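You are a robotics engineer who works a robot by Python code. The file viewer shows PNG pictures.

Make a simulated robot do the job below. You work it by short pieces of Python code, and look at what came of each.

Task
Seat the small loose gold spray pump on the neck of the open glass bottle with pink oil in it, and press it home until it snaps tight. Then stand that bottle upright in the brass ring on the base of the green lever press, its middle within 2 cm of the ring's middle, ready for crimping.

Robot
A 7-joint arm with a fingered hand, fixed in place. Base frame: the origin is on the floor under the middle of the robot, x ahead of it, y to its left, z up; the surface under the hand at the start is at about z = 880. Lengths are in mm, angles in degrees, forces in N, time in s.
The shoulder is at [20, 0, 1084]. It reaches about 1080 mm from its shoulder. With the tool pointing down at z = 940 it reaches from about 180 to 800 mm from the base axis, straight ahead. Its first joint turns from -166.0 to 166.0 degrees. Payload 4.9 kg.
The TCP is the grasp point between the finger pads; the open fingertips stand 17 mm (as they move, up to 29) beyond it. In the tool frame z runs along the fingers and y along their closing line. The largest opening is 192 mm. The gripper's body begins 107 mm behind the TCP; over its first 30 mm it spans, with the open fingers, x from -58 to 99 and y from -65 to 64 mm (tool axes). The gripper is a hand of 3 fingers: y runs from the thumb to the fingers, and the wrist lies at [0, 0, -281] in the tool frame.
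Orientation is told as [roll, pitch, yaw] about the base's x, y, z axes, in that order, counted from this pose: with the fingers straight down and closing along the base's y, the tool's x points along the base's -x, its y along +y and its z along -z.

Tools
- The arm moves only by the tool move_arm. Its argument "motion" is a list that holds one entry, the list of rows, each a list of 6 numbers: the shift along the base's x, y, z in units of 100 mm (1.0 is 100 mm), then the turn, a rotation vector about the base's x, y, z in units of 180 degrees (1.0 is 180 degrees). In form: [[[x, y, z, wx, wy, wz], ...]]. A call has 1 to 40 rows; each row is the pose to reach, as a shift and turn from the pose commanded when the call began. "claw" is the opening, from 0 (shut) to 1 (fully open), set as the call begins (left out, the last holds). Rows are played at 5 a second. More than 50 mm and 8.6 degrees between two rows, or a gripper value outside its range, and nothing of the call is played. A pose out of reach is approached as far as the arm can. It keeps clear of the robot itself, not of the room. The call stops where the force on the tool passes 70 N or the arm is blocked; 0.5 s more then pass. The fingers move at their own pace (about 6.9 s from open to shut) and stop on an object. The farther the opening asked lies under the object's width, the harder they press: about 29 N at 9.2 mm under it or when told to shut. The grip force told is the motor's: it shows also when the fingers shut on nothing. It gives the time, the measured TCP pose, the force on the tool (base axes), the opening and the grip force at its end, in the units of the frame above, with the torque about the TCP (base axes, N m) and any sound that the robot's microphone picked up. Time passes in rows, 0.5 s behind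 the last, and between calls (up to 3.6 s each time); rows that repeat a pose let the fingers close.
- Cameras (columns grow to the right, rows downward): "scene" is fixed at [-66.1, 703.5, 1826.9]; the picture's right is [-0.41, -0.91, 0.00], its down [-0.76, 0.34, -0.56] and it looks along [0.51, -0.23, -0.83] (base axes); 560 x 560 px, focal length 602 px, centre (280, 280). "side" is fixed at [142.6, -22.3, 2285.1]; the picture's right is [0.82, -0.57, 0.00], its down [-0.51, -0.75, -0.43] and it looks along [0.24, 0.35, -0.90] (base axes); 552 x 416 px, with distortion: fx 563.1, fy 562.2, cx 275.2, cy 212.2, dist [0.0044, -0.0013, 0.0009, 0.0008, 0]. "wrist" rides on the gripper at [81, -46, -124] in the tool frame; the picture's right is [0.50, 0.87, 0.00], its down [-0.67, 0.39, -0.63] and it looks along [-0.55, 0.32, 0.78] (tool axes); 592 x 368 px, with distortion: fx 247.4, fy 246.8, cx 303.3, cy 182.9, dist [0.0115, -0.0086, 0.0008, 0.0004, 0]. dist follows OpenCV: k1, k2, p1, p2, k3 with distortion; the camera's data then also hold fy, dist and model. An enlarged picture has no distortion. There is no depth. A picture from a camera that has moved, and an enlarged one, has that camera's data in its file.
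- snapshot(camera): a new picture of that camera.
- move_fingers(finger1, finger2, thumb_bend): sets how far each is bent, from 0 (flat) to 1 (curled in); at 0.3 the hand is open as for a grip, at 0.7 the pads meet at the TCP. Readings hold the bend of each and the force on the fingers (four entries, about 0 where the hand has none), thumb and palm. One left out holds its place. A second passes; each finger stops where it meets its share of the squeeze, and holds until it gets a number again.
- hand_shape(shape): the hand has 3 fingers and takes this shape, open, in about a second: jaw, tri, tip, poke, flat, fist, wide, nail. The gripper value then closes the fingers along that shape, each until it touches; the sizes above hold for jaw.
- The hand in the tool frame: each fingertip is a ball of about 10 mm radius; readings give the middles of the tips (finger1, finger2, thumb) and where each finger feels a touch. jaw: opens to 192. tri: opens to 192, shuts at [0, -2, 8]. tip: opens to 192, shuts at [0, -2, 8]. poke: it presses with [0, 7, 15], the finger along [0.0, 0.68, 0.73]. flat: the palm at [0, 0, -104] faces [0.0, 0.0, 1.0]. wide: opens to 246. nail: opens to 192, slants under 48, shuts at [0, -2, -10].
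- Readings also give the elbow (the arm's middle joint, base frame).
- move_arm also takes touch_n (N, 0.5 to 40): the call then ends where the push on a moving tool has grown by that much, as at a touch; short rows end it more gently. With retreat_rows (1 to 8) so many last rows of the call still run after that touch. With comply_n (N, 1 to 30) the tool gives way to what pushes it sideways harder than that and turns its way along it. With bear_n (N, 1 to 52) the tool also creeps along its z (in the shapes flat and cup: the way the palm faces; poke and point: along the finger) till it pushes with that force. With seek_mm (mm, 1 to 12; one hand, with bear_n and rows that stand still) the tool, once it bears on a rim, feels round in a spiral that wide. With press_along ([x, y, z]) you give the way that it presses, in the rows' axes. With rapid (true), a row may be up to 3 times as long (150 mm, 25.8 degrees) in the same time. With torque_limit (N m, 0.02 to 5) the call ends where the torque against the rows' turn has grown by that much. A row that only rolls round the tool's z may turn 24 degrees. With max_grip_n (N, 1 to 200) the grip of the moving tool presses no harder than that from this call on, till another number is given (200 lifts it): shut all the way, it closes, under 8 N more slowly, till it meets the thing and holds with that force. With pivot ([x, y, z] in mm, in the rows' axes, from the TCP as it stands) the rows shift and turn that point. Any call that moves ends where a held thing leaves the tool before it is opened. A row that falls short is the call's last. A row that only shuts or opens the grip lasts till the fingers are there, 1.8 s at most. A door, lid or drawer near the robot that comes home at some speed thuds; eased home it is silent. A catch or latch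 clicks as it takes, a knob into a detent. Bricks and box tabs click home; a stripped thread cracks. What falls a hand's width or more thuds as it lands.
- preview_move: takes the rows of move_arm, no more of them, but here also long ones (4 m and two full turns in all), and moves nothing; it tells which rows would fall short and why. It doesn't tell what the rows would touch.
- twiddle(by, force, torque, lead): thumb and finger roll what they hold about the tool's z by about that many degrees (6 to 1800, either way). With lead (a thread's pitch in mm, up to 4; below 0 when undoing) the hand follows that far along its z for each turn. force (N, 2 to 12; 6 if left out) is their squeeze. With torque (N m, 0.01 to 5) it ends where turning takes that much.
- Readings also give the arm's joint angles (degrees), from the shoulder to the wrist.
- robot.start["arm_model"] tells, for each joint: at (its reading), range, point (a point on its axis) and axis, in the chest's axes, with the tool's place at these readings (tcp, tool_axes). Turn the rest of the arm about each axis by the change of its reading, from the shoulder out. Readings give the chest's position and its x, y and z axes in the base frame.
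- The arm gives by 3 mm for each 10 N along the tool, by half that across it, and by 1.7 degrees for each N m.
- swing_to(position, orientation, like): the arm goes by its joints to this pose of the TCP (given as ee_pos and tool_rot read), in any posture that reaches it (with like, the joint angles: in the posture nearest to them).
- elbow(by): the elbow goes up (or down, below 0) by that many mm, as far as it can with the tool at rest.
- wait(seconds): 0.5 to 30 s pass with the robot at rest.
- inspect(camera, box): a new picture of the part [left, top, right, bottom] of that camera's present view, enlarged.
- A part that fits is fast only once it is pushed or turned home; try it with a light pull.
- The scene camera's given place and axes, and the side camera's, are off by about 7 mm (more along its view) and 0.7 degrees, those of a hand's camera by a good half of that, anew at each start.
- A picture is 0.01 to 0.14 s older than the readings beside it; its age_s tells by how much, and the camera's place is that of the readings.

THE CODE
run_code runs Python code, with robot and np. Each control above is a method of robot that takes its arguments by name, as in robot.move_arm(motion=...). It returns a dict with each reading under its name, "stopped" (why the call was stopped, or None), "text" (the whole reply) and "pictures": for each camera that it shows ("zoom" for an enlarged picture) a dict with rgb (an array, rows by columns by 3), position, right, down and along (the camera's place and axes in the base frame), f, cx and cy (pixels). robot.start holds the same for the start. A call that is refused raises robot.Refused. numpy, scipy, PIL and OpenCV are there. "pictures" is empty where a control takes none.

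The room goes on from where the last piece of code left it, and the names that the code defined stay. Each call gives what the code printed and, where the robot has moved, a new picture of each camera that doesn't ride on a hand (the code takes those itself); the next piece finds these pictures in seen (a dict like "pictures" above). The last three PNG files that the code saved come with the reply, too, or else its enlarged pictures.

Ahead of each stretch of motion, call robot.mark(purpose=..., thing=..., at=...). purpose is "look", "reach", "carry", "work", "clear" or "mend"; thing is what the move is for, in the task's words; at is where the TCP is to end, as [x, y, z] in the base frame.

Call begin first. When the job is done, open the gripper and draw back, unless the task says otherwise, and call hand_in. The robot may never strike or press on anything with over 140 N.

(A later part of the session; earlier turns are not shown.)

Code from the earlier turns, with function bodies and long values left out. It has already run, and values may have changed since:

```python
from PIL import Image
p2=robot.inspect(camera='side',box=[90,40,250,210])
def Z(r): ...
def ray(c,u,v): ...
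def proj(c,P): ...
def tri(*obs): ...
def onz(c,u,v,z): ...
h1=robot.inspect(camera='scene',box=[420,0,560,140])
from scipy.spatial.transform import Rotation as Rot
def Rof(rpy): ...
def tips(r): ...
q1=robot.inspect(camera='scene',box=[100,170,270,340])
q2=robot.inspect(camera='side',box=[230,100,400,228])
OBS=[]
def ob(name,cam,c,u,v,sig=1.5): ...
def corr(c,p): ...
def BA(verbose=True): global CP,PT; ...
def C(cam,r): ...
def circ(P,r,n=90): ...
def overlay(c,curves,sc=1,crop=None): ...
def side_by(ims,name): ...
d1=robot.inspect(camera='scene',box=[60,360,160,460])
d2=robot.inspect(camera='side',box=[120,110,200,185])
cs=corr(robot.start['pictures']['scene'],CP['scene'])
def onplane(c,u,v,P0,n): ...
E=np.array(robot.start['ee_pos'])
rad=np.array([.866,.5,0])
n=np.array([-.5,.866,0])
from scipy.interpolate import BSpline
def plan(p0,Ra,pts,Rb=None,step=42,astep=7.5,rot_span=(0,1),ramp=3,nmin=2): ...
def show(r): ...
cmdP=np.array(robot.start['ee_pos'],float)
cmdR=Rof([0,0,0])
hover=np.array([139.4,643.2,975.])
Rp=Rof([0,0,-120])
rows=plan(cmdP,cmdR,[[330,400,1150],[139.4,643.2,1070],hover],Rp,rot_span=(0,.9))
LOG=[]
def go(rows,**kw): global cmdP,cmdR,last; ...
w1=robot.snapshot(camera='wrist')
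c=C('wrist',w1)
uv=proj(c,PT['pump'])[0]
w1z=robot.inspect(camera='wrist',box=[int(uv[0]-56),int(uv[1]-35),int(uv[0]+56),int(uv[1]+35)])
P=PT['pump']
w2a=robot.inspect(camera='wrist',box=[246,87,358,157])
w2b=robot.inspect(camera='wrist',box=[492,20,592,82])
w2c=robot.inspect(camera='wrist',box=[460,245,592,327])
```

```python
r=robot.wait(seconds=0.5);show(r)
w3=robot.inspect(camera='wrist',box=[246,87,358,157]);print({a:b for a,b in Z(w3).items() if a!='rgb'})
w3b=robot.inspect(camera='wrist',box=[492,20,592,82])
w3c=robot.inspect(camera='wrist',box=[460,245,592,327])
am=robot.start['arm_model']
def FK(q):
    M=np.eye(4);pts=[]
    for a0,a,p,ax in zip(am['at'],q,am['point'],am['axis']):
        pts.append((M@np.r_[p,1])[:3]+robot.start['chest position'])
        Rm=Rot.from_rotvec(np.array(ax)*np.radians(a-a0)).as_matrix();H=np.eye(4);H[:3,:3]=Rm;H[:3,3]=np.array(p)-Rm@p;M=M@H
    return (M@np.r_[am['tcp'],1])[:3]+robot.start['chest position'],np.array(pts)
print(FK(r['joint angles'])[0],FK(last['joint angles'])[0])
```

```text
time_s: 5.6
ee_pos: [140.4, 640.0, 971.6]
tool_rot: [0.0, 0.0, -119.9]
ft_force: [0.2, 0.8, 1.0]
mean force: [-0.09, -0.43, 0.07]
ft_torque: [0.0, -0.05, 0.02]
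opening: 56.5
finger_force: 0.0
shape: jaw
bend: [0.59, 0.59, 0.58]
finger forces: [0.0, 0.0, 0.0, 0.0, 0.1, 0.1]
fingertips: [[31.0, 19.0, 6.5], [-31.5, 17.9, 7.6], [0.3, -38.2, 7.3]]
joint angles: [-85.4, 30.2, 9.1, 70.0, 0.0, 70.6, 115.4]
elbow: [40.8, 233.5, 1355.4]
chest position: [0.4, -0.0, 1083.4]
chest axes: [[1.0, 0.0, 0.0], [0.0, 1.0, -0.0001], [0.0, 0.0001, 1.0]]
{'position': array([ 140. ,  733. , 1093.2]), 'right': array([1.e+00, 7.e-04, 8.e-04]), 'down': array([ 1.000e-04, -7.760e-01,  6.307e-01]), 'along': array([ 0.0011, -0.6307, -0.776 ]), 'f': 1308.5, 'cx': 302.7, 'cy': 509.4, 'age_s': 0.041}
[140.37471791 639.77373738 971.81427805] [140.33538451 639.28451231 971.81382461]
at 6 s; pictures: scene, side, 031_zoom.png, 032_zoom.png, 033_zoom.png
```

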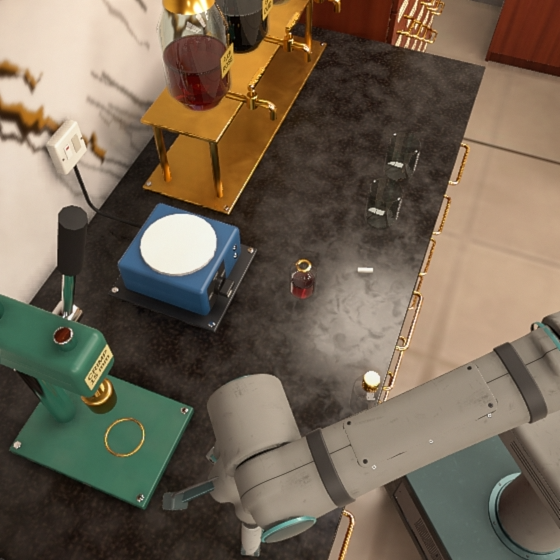

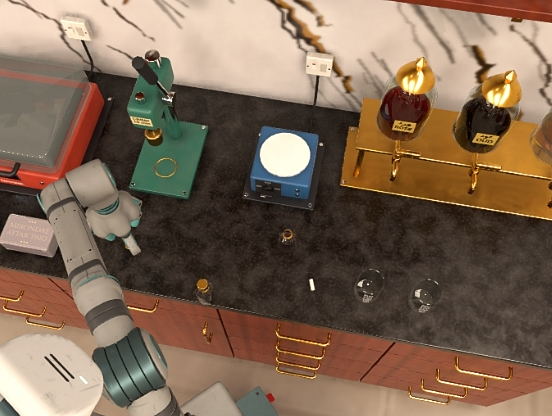

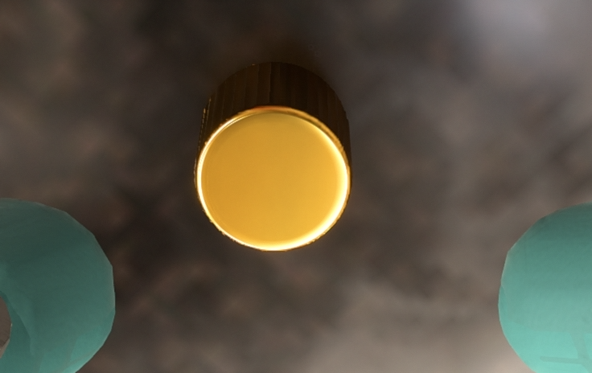

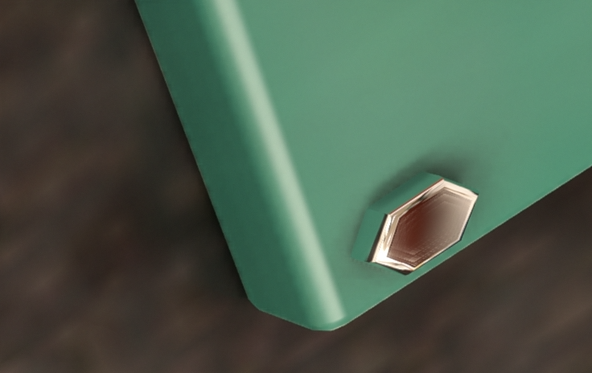

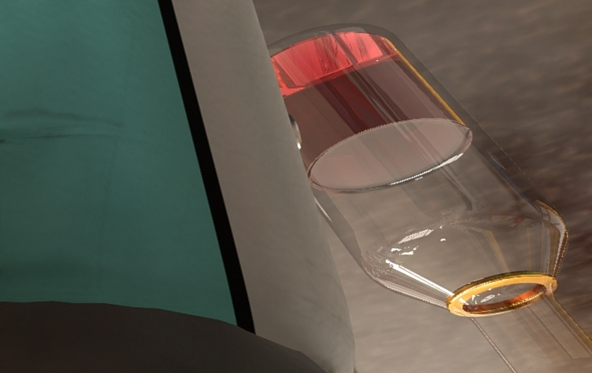

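```python
rH=r
ob('pump','wrist',Z(w3),273,180,3);ob('bFL','wrist',Z(w3b),424.5,227,4);ob('neck','wrist',Z(w3c),502,294.5,3)
BA()
def sph(c,P,r,n=40):
    d=np.array(P)-c['position'];L=np.linalg.norm(d);d/=L
    a=np.cross(d,[0.3,.2,1]);a/=np.linalg.norm(a);b=np.cross(d,a);t=np.linspace(0,2*np.pi,n)
    rr=r*np.sqrt(1-(r/L)**2);return np.array(P)-d*r*r/L+rr*(np.outer(np.cos(t),a)+np.outer(np.sin(t),b))
w4=robot.inspect(camera='wrist',box=[200,92,420,230])
c=C('wrist',w4)
CAMOFF=Rof(robot.start['tool_rot']).T@(robot.start['pictures']['wrist']['position']-np.array(robot.start['ee_pos']));print(CAMOFF)
Rm=Rof(rH['tool_rot']);tcp_cam=Z(w4)['position']-Rm@CAMOFF;print('tcp by camera',tcp_cam)
Tt=tcp_cam+np.array(rH['fingertips'])@Rm.T
P=PT['pump']
Image.fromarray(overlay(c,[sph(c,t,10) for t in Tt]+[circ(P,12.7,30),circ(P-[0,0,20],12.7,30)],2)).save('a.png')
```

```text
scene [10.44 -0.69 -7.41  0.15 -0.71 -0.36]
side [-2.2   3.82 -2.08 -0.3   0.1  -0.22]
wrist [-0.59 -2.56 -6.84 -0.53  0.16 -0.08]
bFL [ 153.4  736.1 1082.5] [2.3 1.4 2.9]
bFR [333.7 695.9 902.4] [1.7 1.5 4.1]
bar [471.7 287.6 885.9] [1.4 1.3 2.6]
beak [576.7 195.6 967.1] [1.5 1.2 2.4]
cap2 [231.6 415.7 984.2] [0.8 1.2 2. ]
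gBL [846.3 604.9 896.9] [2.  1.6 3.1]
gFL [720.6 478.9 894.6] [1.3 1.3 2.5]
hFL [473.3 599.3 893.5] [1.2 1.3 2.6]
hFR [599.7 473.  893.1] [1.8 1.3 3.1]
neck [481.5 415.6 960.5] [0.8 1.  1.9]
plate [605.3 605.8 976.7] [1.8 1.2 3.1]
pump [135.4 644.8 899.9] [1.  1.3 2.3]
ring [330.8 797.3 898.1] [1.9 1.7 4.5]
tube [ 327.3  793.1 1236.8] [2.  1.7 3.6]
[('bFL', 'scene', [66.6, -2.3]), ('bFL', 'side', [-52.0, -0.4]), ('t0', 'wrist', [-0.9, 1.5]), ('neck', 'wrist', [0.2, 1.6])]
[  80.5         -46.31617597 -123.81935165]
tcp by camera [140.02307932 640.12676584 969.38064835]
at 6 s; pictures: a.png
```

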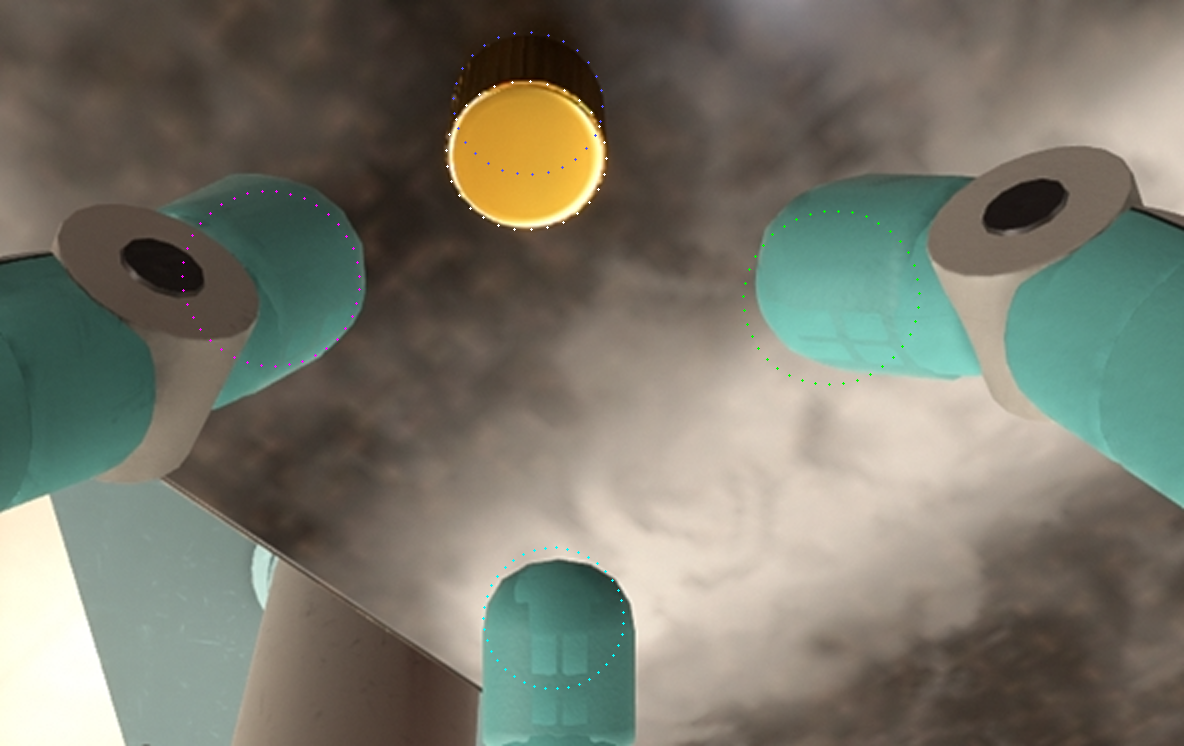

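```python
OBS[:]=[(('bFR',)+o[1:]) if (o[0]=='bFL' and o[1]=='wrist') else o for o in OBS]
BA()
c=C('wrist',w4);P=PT['pump']
Tn=np.array([[.866*38.2,19.1,7.5],[-.866*38.2,19.1,7.5],[0,-38.2,7.5]]);Tt=tcp_cam+Tn@Rm.T
Image.fromarray(overlay(c,[sph(c,t,10) for t in Tt]+[circ(P,12.7,30),circ(P-[0,0,20],12.7,30)],2)).save('a.png')
```

```text
scene [ 1.18  3.48 -5.08  0.26 -0.15 -0.6 ]
side [ 0.45  0.54  1.78 -0.53  0.   -0.16]
wrist [-0.9  -0.2  -5.8   0.1   0.12 -0.09]
bFL [228.5 799.5 898.1] [1.7 1.6 4.5]
bFR [333.  694.7 897.2] [1.5 1.  2.3]
bar [470.4 286.2 884.6] [1.3 1.2 2.6]
beak [575.6 194.6 966.1] [1.4 1.2 2.3]
cap2 [231.4 415.2 980.6] [0.9 1.1 2. ]
gBL [845.2 603.1 891.7] [1.9 1.4 2.8]
gFL [719.5 477.2 890.8] [1.3 1.2 2.3]
hFL [472.1 598.  890.2] [1.2 1.2 2.6]
hFR [598.5 471.6 890. ] [1.7 1.2 3. ]
neck [481.  414.7 957.4] [0.8 0.9 1.8]
plate [605.  605.1 971.6] [1.8 1.1 2.9]
pump [134.7 644.  897.2] [1.  1.2 2.3]
ring [329.9 796.2 893.6] [1.9 1.5 4.3]
tube [ 329.   795.8 1228.9] [1.9 1.5 3.3]
[('neck', 'wrist', [-1.9, -0.0]), ('neck', 'wrist', [0.3, 1.5])]
at 6 s; pictures: a.png
```

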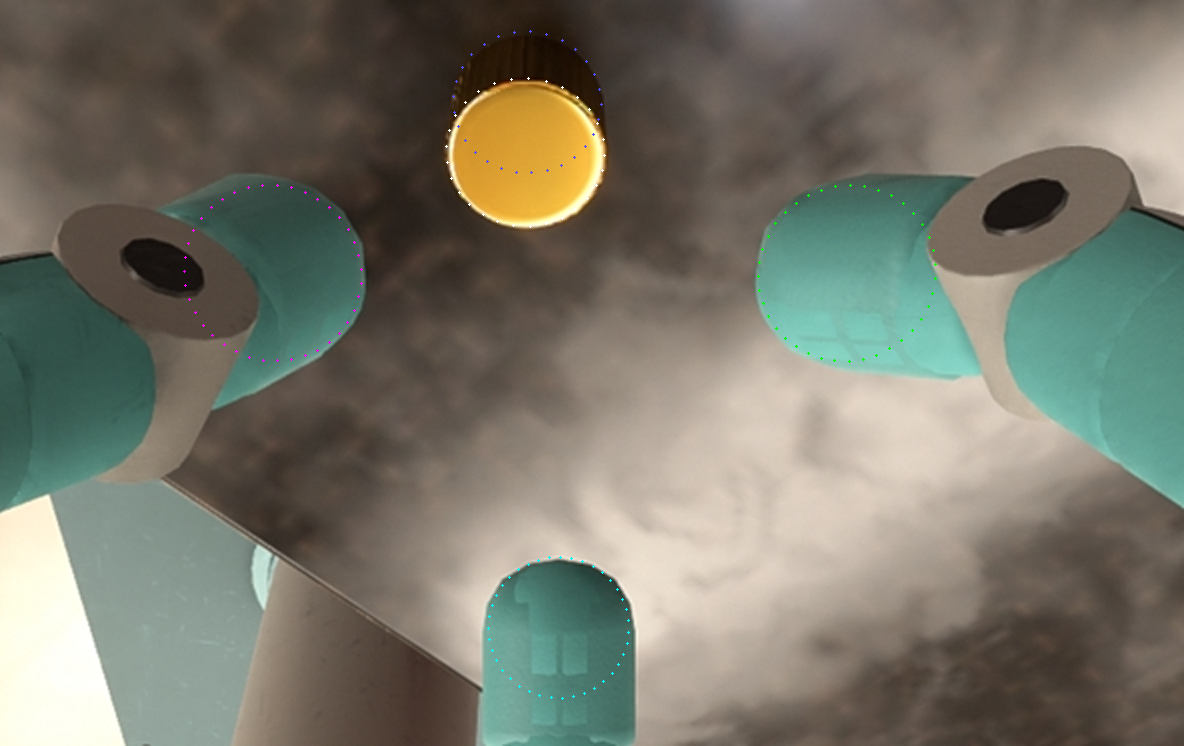

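```python
def tcpcam(pic,r):
    p=pic['pictures'];c=p['zoom'] if 'zoom' in p else p['wrist']
    return c['position']-Rof(r['tool_rot'])@CAMOFF
robot.mark(purpose='reach',thing='small loose gold spray pump',at=[135,644,902])
d=np.array([-5.3,3.9,-68.5])
rows=plan(cmdP,cmdR,[cmdP+[d[0],d[1],-30],cmdP+d],step=20,ramp=2)
r=go(rows)
w5=robot.inspect(camera='wrist',box=[200,122,420,260]);c=C('wrist',w5);tc=tcpcam(w5,r);print(tc)
Tt=tc+Tn@Rof(r['tool_rot']).T
Image.fromarray(overlay(c,[sph(c,t,10) for t in Tt]+[circ(P,12.7,30),circ(P-[0,0,20],12.7,30)],2)).save('a.png')
```

```text
time_s: 7.0
ee_pos: [135.0, 647.5, 905.2]
tool_rot: [0.0, 0.0, -119.9]
ft_force: [-0.8, 0.5, 0.1]
ft_torque: [-0.05, 0.03, 0.03]
opening: 56.5
finger_force: 0.1
shape: jaw
bend: [0.59, 0.59, 0.58]
finger forces: [0.0, 0.0, 0.1, 0.0, 0.0, 0.0]
fingertips: [[31.0, 19.0, 6.5], [-31.5, 17.9, 7.6], [0.3, -38.2, 7.3]]
joint angles: [-85.9, 33.4, 11.8, 70.5, 0.0, 64.3, 115.9]
elbow: [37.8, 254.4, 1334.6]
joints allow a turn about the tool's z of: [50.0, -280.0]
chest position: [0.4, -0.0, 1083.4]
chest axes: [[1.0, 0.0, 0.0], [0.0, 1.0, -0.0001], [0.0, 0.0001, 1.0]]
stopped: None cmd [134.1 647.1 906.5]
[134.62307932 645.62676584 905.38064835]
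at 7 s; pictures: scene, side, a.png
```

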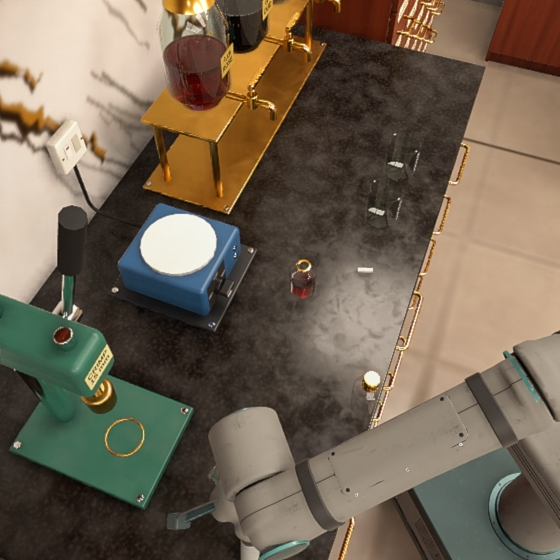

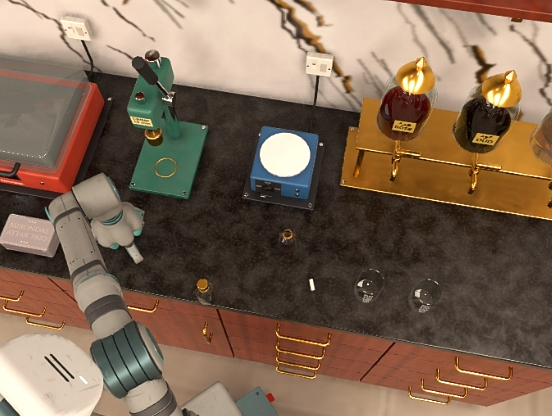

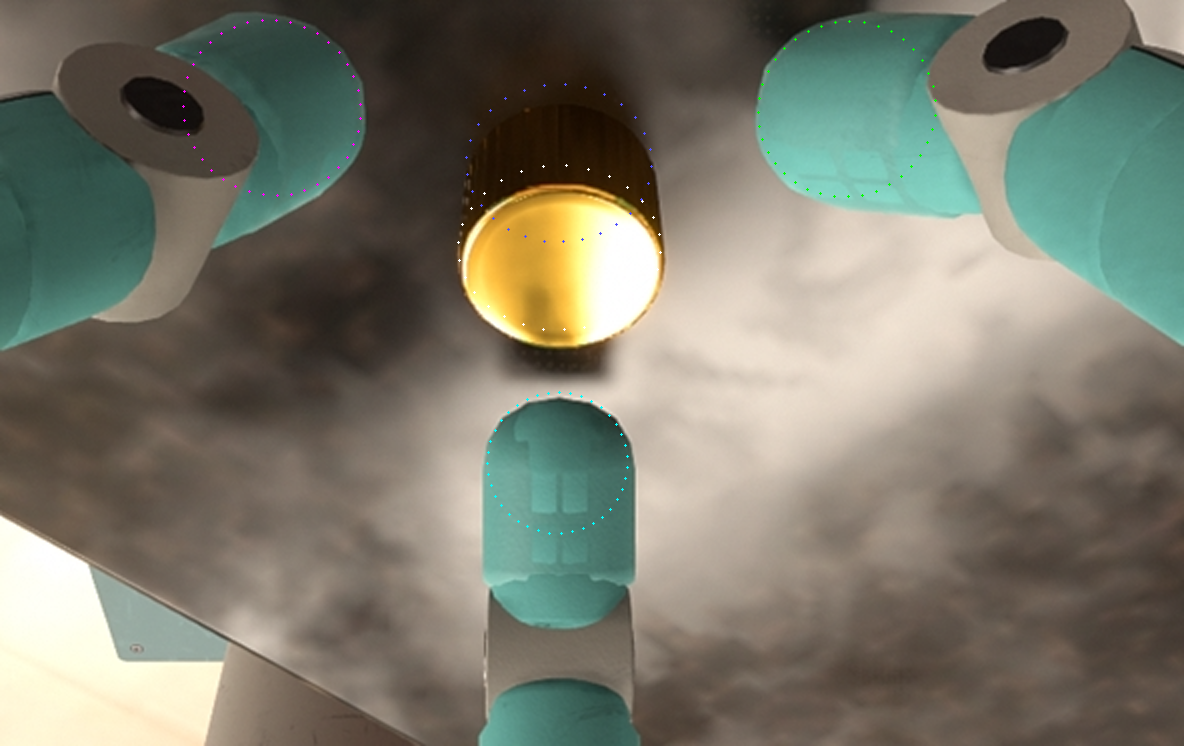

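```python
robot.mark(purpose='reach',thing='small loose gold spray pump',at=[134.6,644,901])
d=np.array([0.5,-3.2,-5.4])/100
rows=[[*(d*.6),0,0,0]]+[[*d,0,0,0]]*7
r=go([[float(x) for x in q] for q in rows],claw=0.0)
w6=robot.inspect(camera='wrist',box=[230,122,380,216]);c=C('wrist',w6);tc=tcpcam(w6,r);print(tc)
Tt=tc+np.array(r['fingertips'])@Rof(r['tool_rot']).T
Q=tc+[0,0,-1.3]
Image.fromarray(overlay(c,[sph(c,t,10) for t in Tt]+[circ(Q,12.7,30),circ(Q-[0,0,20],12.7,30)],2)).save('a.png')
Image.fromarray(robot.snapshot(camera='wrist')['pictures']['wrist']['rgb']).resize((1184,736),Image.BICUBIC).save('b.png')
```

```text
time_s: 9.0
ee_pos: [135.2, 643.0, 901.2]
tool_rot: [0.0, 0.0, -119.9]
ft_force: [0.9, 0.9, -0.2]
mean force: [-0.06, -0.11, 0.07]
ft_torque: [-0.02, 0.01, 0.0]
opening: 20.7
finger_force: 29.3
shape: jaw
bend: [0.66, 0.67, 0.66]
finger forces: [26.8, 25.6, 0.0, 0.0, 26.0, 0.0]
fingertips: [[16.9, 9.9, 6.4], [-17.0, 8.9, 7.7], [0.0, -17.3, 6.0]]
touch: [[11.4, 6.3, 6.7], [-10.9, 7.2, 6.9], [1.0, -11.9, 6.9]]
joint angles: [-85.9, 33.0, 12.3, 71.3, 0.0, 63.4, 115.8]
elbow: [37.1, 255.9, 1334.3]
joints allow a turn about the tool's z of: [50.0, -280.0]
chest position: [0.4, -0.0, 1083.4]
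chest axes: [[1.0, 0.0, 0.0], [0.0, 1.0, -0.0001], [0.0, 0.0001, 1.0]]
stopped: None cmd [134.6 643.9 901.1]
[134.22307932 644.12676584 900.88064835]
at 9 s; pictures: scene, side, a.png, b.png
```

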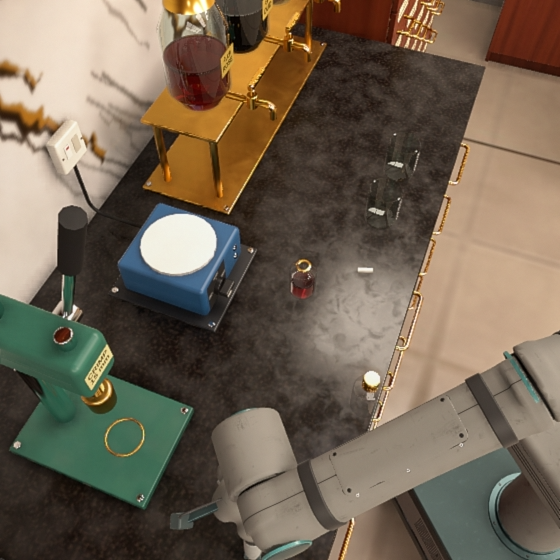

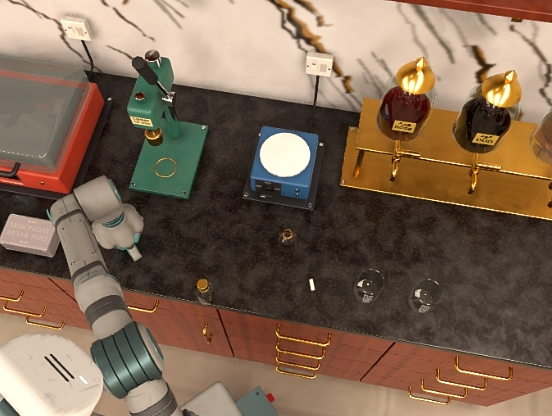

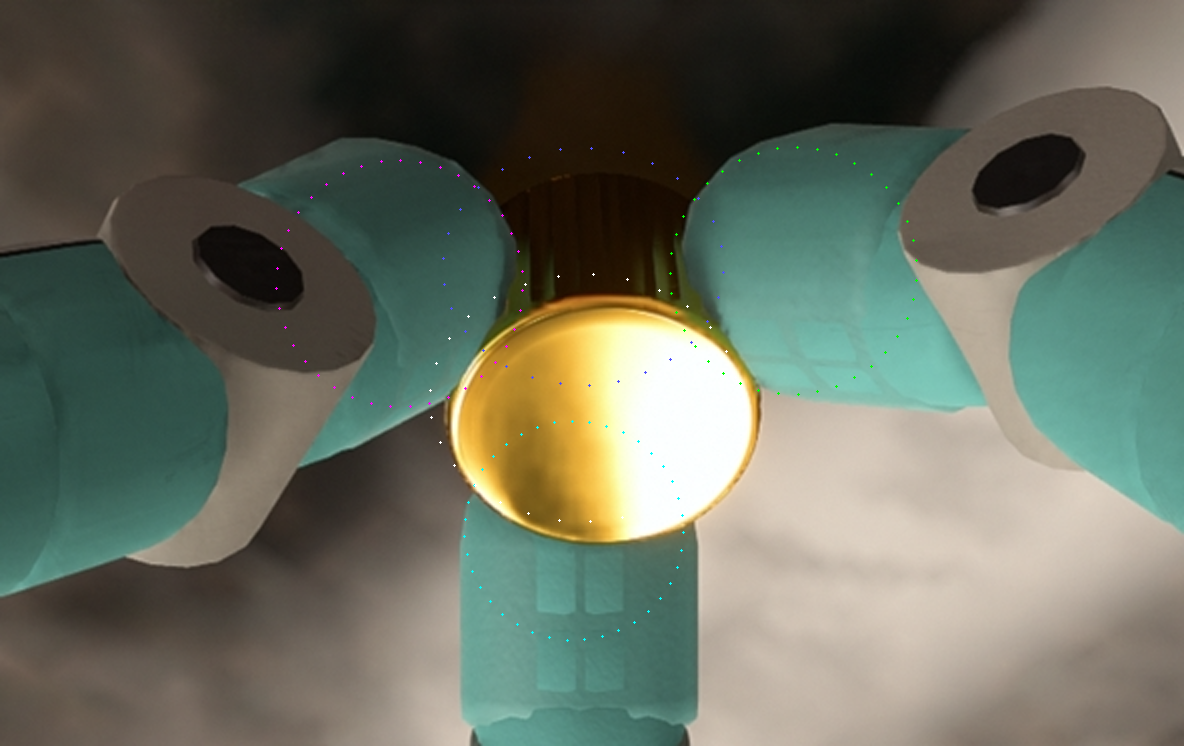

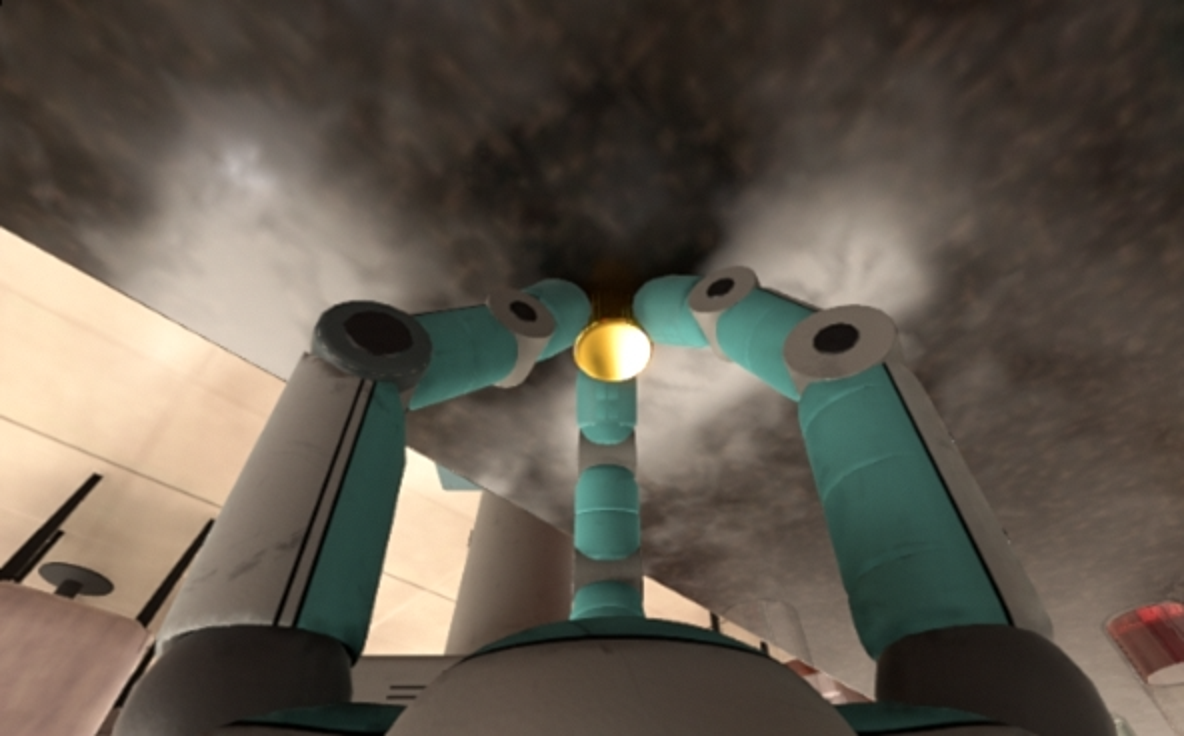

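```python
rG=r
robot.mark(purpose='carry',thing='small loose gold spray pump',at=[481,415,982])
tgt=np.array([481.,415.5,1008]);Rb=Rof([0,0,-150])
rows=plan(cmdP,cmdR,[cmdP+[0,0,130],[tgt[0],tgt[1],1075],tgt],Rb,step=38,rot_span=(.1,.85),ramp=4)
print(len(rows),(np.array(rows)[:,:3]*100+cmdP).round(0).tolist())
r=go(rows)
w7=robot.inspect(camera='wrist',box=[230,102,380,196]);c=C('wrist',w7);tc=tcpcam(w7,r);print(tc)
N=PT['neck']
Image.fromarray(overlay(c,[circ(N,12.7,30),circ(tc+[0,0,-1.3],12.7,30),circ(tc-[0,0,21.3],12.7,30)],2)).save('a.png')
e1=robot.inspect(camera='scene',box=[265,225,345,305])
e2=robot.inspect(camera='side',box=[252,200,322,260])
cu=[circ(N,12.7,30),circ(cmdP-[0,0,21.3],12.7,30)]
side_by([overlay(C('scene',e1),cu),overlay(C('side',e2),cu)],'b.png')
```

```text
17 [[135.0, 644.0, 910.0], [137.0, 642.0, 929.0], [144.0, 638.0, 955.0], [161.0, 627.0, 985.0], [184.0, 611.0, 1009.0], [211.0, 593.0, 1026.0], [240.0, 574.0, 1038.0], [270.0, 554.0, 1047.0], [301.0, 534.0, 1052.0], [331.0, 514.0, 1056.0], [362.0, 494.0, 1058.0], [393.0, 474.0, 1058.0], [423.0, 454.0, 1056.0], [453.0, 434.0, 1047.0], [473.0, 421.0, 1033.0], [480.0, 416.0, 1017.0], [481.0, 416.0, 1008.0]]
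time_s: 11.6
ee_pos: [355.7, 500.4, 1058.4]
tool_rot: [-0.6, -0.1, -142.6]
ft_force: [0.9, 0.2, -0.2]
ft_torque: [0.02, -0.01, 0.0]
opening: 8.1
finger_force: 0.0
shape: jaw
bend: [0.69, 0.69, 0.68]
finger forces: [0.0, 0.0, 0.1, 0.1, 0.0, 0.0]
fingertips: [[11.8, 6.0, 8.0], [-9.6, 5.9, 7.8], [0.6, -12.7, 6.6]]
joint angles: [-62.5, 19.3, 8.5, 75.3, 0.5, 76.9, 114.9]
elbow: [102.2, 159.5, 1397.0]
joints allow a turn about the tool's z of: [50.0, -280.0]
chest position: [0.5, -0.0, 1083.4]
chest axes: [[1.0, 0.0, -0.0001], [0.0, 1.0, -0.0001], [0.0001, 0.0001, 1.0]]
heard: thud
stopped in row 11: the held thing left the tool; the commanded pose is now the measured one
stopped: stopped in row 11: the held thing left the tool; the commanded pose is now the measured one cmd [ 355.7  500.4 1058.4]
[ 354.21963459  501.71237086 1056.6431127 ]
at 12 s; pictures: scene, side, a.png, b.png
```

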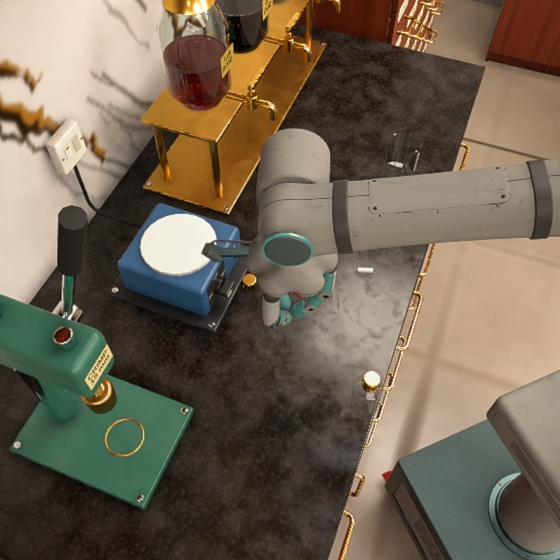

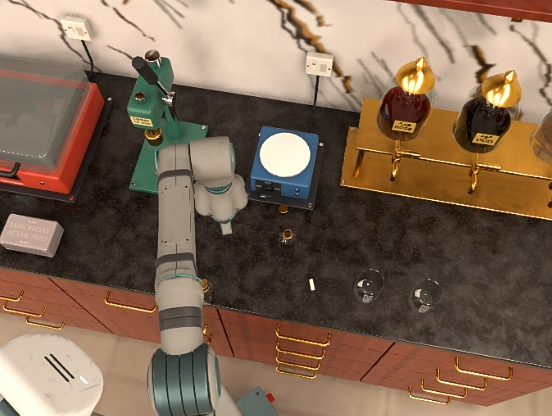

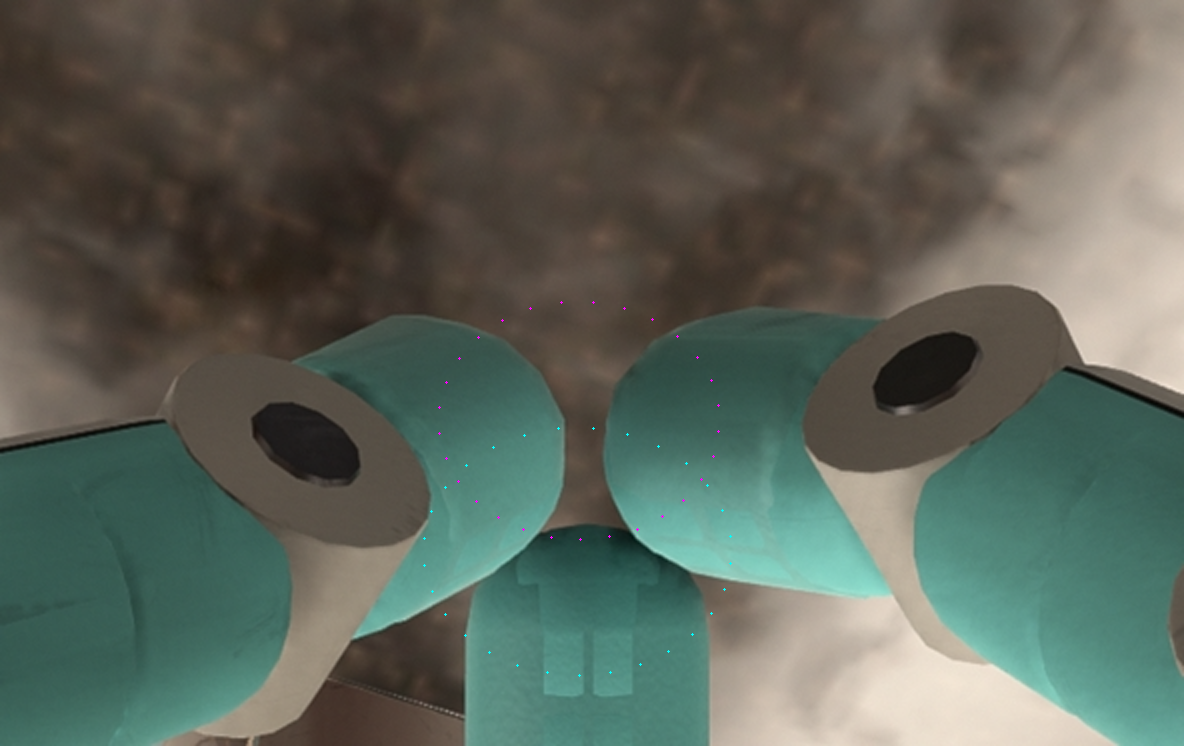

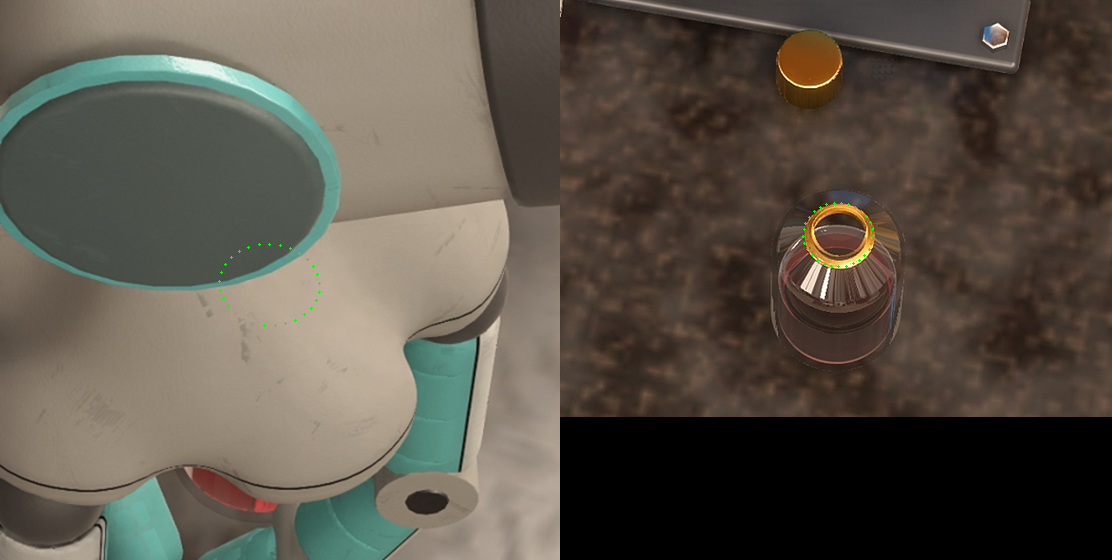

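```python
m1=robot.inspect(camera='scene',box=[215,245,285,315])
m2=robot.inspect(camera='side',box=[255,185,311,233])
wf=robot.snapshot(camera='wrist')
Pn=tri((C('scene',robot.snapshot(camera='scene')),249.5,280),(C('side',e2),249,58));print(Pn)
uv=proj(C('wrist',wf),Pn[0])[0];print(uv)
side_by([Z(m1)['rgb'],Z(m2)['rgb']],'a.png')
Image.fromarray(wf['pictures']['wrist']['rgb']).resize((1184,736),Image.BICUBIC).save('b.png')
l=int(np.clip(uv[0]-50,0,492));t=int(np.clip(uv[1]-31,0,306))
m3=robot.inspect(camera='wrist',box=[l,t,l+100,t+62]);Image.fromarray(Z(m3)['rgb']).resize((1184,746),Image.BICUBIC).save('c.png')
```

```text
(array([529.1, 501.8, 898.2]), [0.4, 0.4])
[470.89886079  21.85228271]
at 12 s; pictures: a.png, b.png, c.png
```

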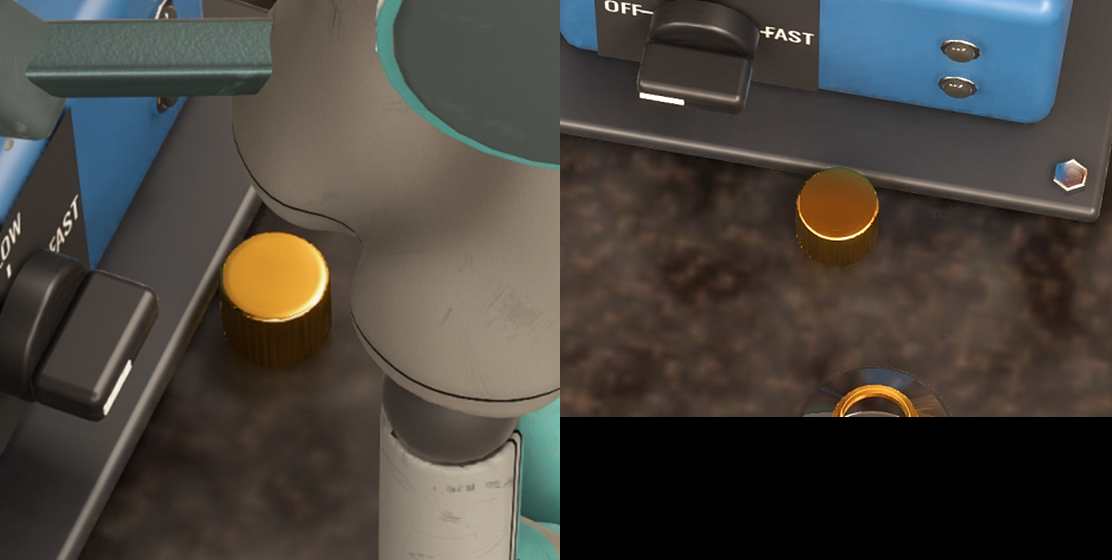

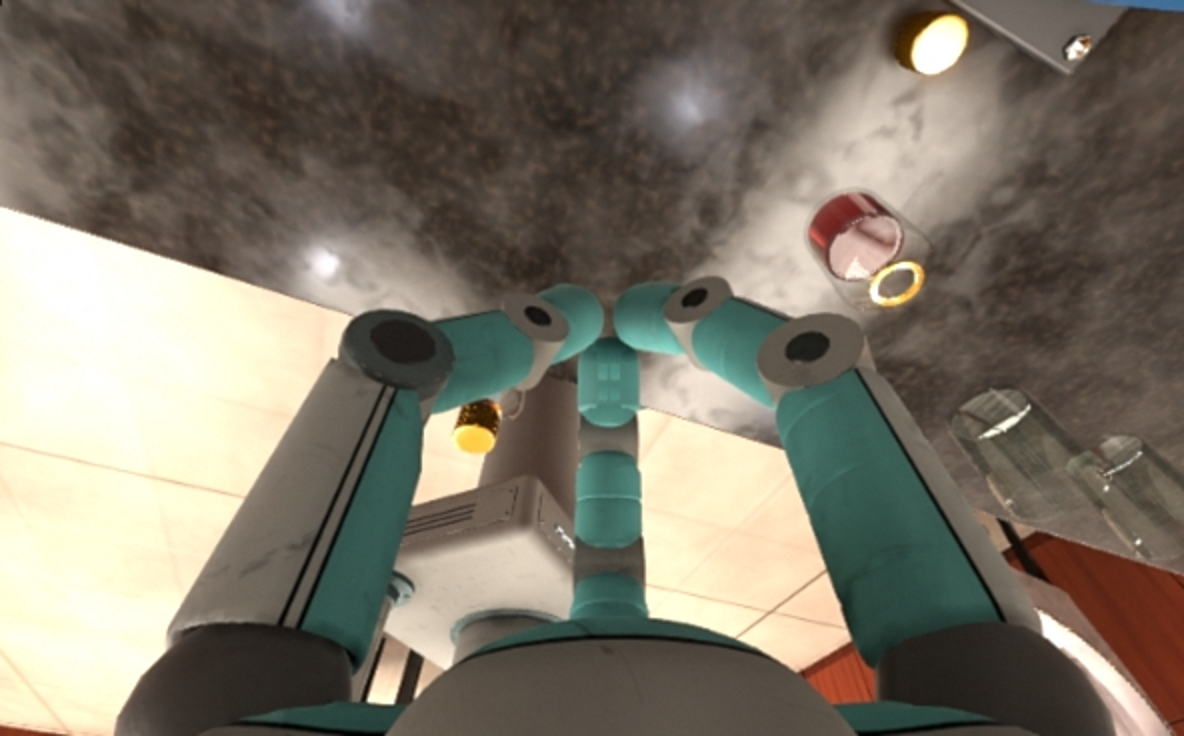

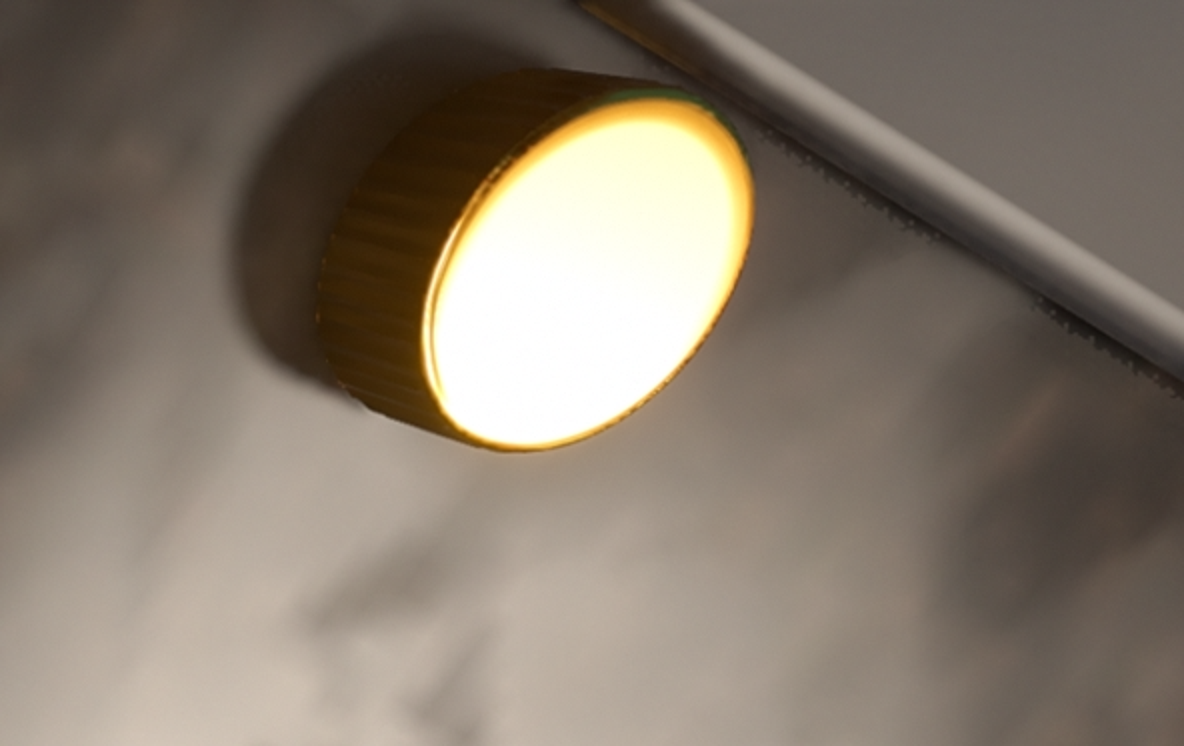

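```python
rD=r
m4=robot.inspect(camera='wrist',box=[370,85,500,166])
m5=robot.inspect(camera='wrist',box=[190,170,300,238])
Image.fromarray(Z(m4)['rgb']).resize((1184,746),Image.BICUBIC).save('a.png')
Image.fromarray(Z(m5)['rgb']).resize((1184,746),Image.BICUBIC).save('b.png')
U=np.array([1,1,0])/2**.5;V=np.array([-1,1,0])/2**.5
P2=tri((C('scene',m1),275.5,277),(C('side',m2),277.5,203.5))[0];print(P2)
def loc(Q): Q=np.array(Q);return np.array([(Q-P2)@U,(Q-P2)@V,Q[2]]).round(1)
for nm,a,b in [('knob mark L',(m1,106,410),(m2,80,96)),('knob mark R',(m1,129,363),(m2,124,102)),('knob top R',(m1,153,293),(m2,186,88)),('knob top L',(m1,97,389),(m2,81,76)),
 ('led top',(q1,445,255),(q2,218.5,294)),('led low',(q1,448,281),(q2,218,308)),('body topFL',(q1,340,402),(q2,69,252)),('body topFR',(q1,452,192),(q2,256,275)),('body lowFL',(q1,352,477),(q2,73,298)),
 ('plate FL',(q1,378,531),(q2,41,320)),('plate FR',(q1,517,259),(q2,270,356))]:
    t=tri((C('scene',a[0]),a[1],a[2]),(C('side',b[0]),b[1],b[2]));print(nm,loc(t[0]),t[1])
print('neck',loc(PT['neck']))
# finger1 joints in tool frame from wrist pictures
ct=dict(robot.start['pictures']['wrist']);Rs=Rof(robot.start['tool_rot'])
ct['position']=CAMOFF.copy()
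for k in('right','down','along'):ct[k]=Rs.T@ct[k]
ct=corr(ct,CP['wrist'])
rad=np.array([.866,.5,0]);n=np.array([.5,-.866,0])
for nm,pts in [('192',[(516,152),(494,93)]),('56',[(455.5,158),(390,129.5)]),('21',[(418,169),(360,143.5)]),('8',[(403.5,173.5),(347,149)])]:
    out=[]
    for (u,v),off in zip(pts,(13.5,12.5)):
        Q=onplane(ct,u,v,n*off,n);out.append((round(Q@rad,1),round(Q[2],1)))
    print(nm,out)
```

```text
[529.3 501.6 898.7]
knob mark L [ 11.9  64.5 927.5] [0.3, 0.3]
knob mark R [ 12.5  50.8 926.9] [0.2, 0.2]
knob top R [ 16.3  32.9 930.9] [2.2, 2.2]
knob top L [ 13.9  64.6 935.9] [0.3, 0.3]
led top [ 39.9 -30.3 941.7] [0.1, 0.1]
led low [ 39.7 -30.8 916.5] [0.0, 0.0]
body topFL [ 42.1  94.8 967.5] [0.2, 0.2]
body topFR [ 48.4 -58.1 964.5] [2.4, 2.4]
body lowFL [ 42.8  93.7 887.6] [2.0, 2.0]
plate FL [ 17.6 117.  883.7] [0.7, 0.7]
plate FR [ 18.3 -80.1 887. ] [0.2, 0.2]
neck [-95.6 -27.3 957.4]
192 [(np.float64(85.6), np.float64(-60.4)), (np.float64(99.3), np.float64(-23.3))]
56 [(np.float64(70.9), np.float64(-52.7)), (np.float64(56.9), np.float64(-14.8))]
21 [(np.float64(58.2), np.float64(-50.8)), (np.float64(40.9), np.float64(-14.9))]
8 [(np.float64(52.8), np.float64(-50.1)), (np.float64(33.6), np.float64(-14.4))]
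at 12 s; pictures: a.png, b.png
```

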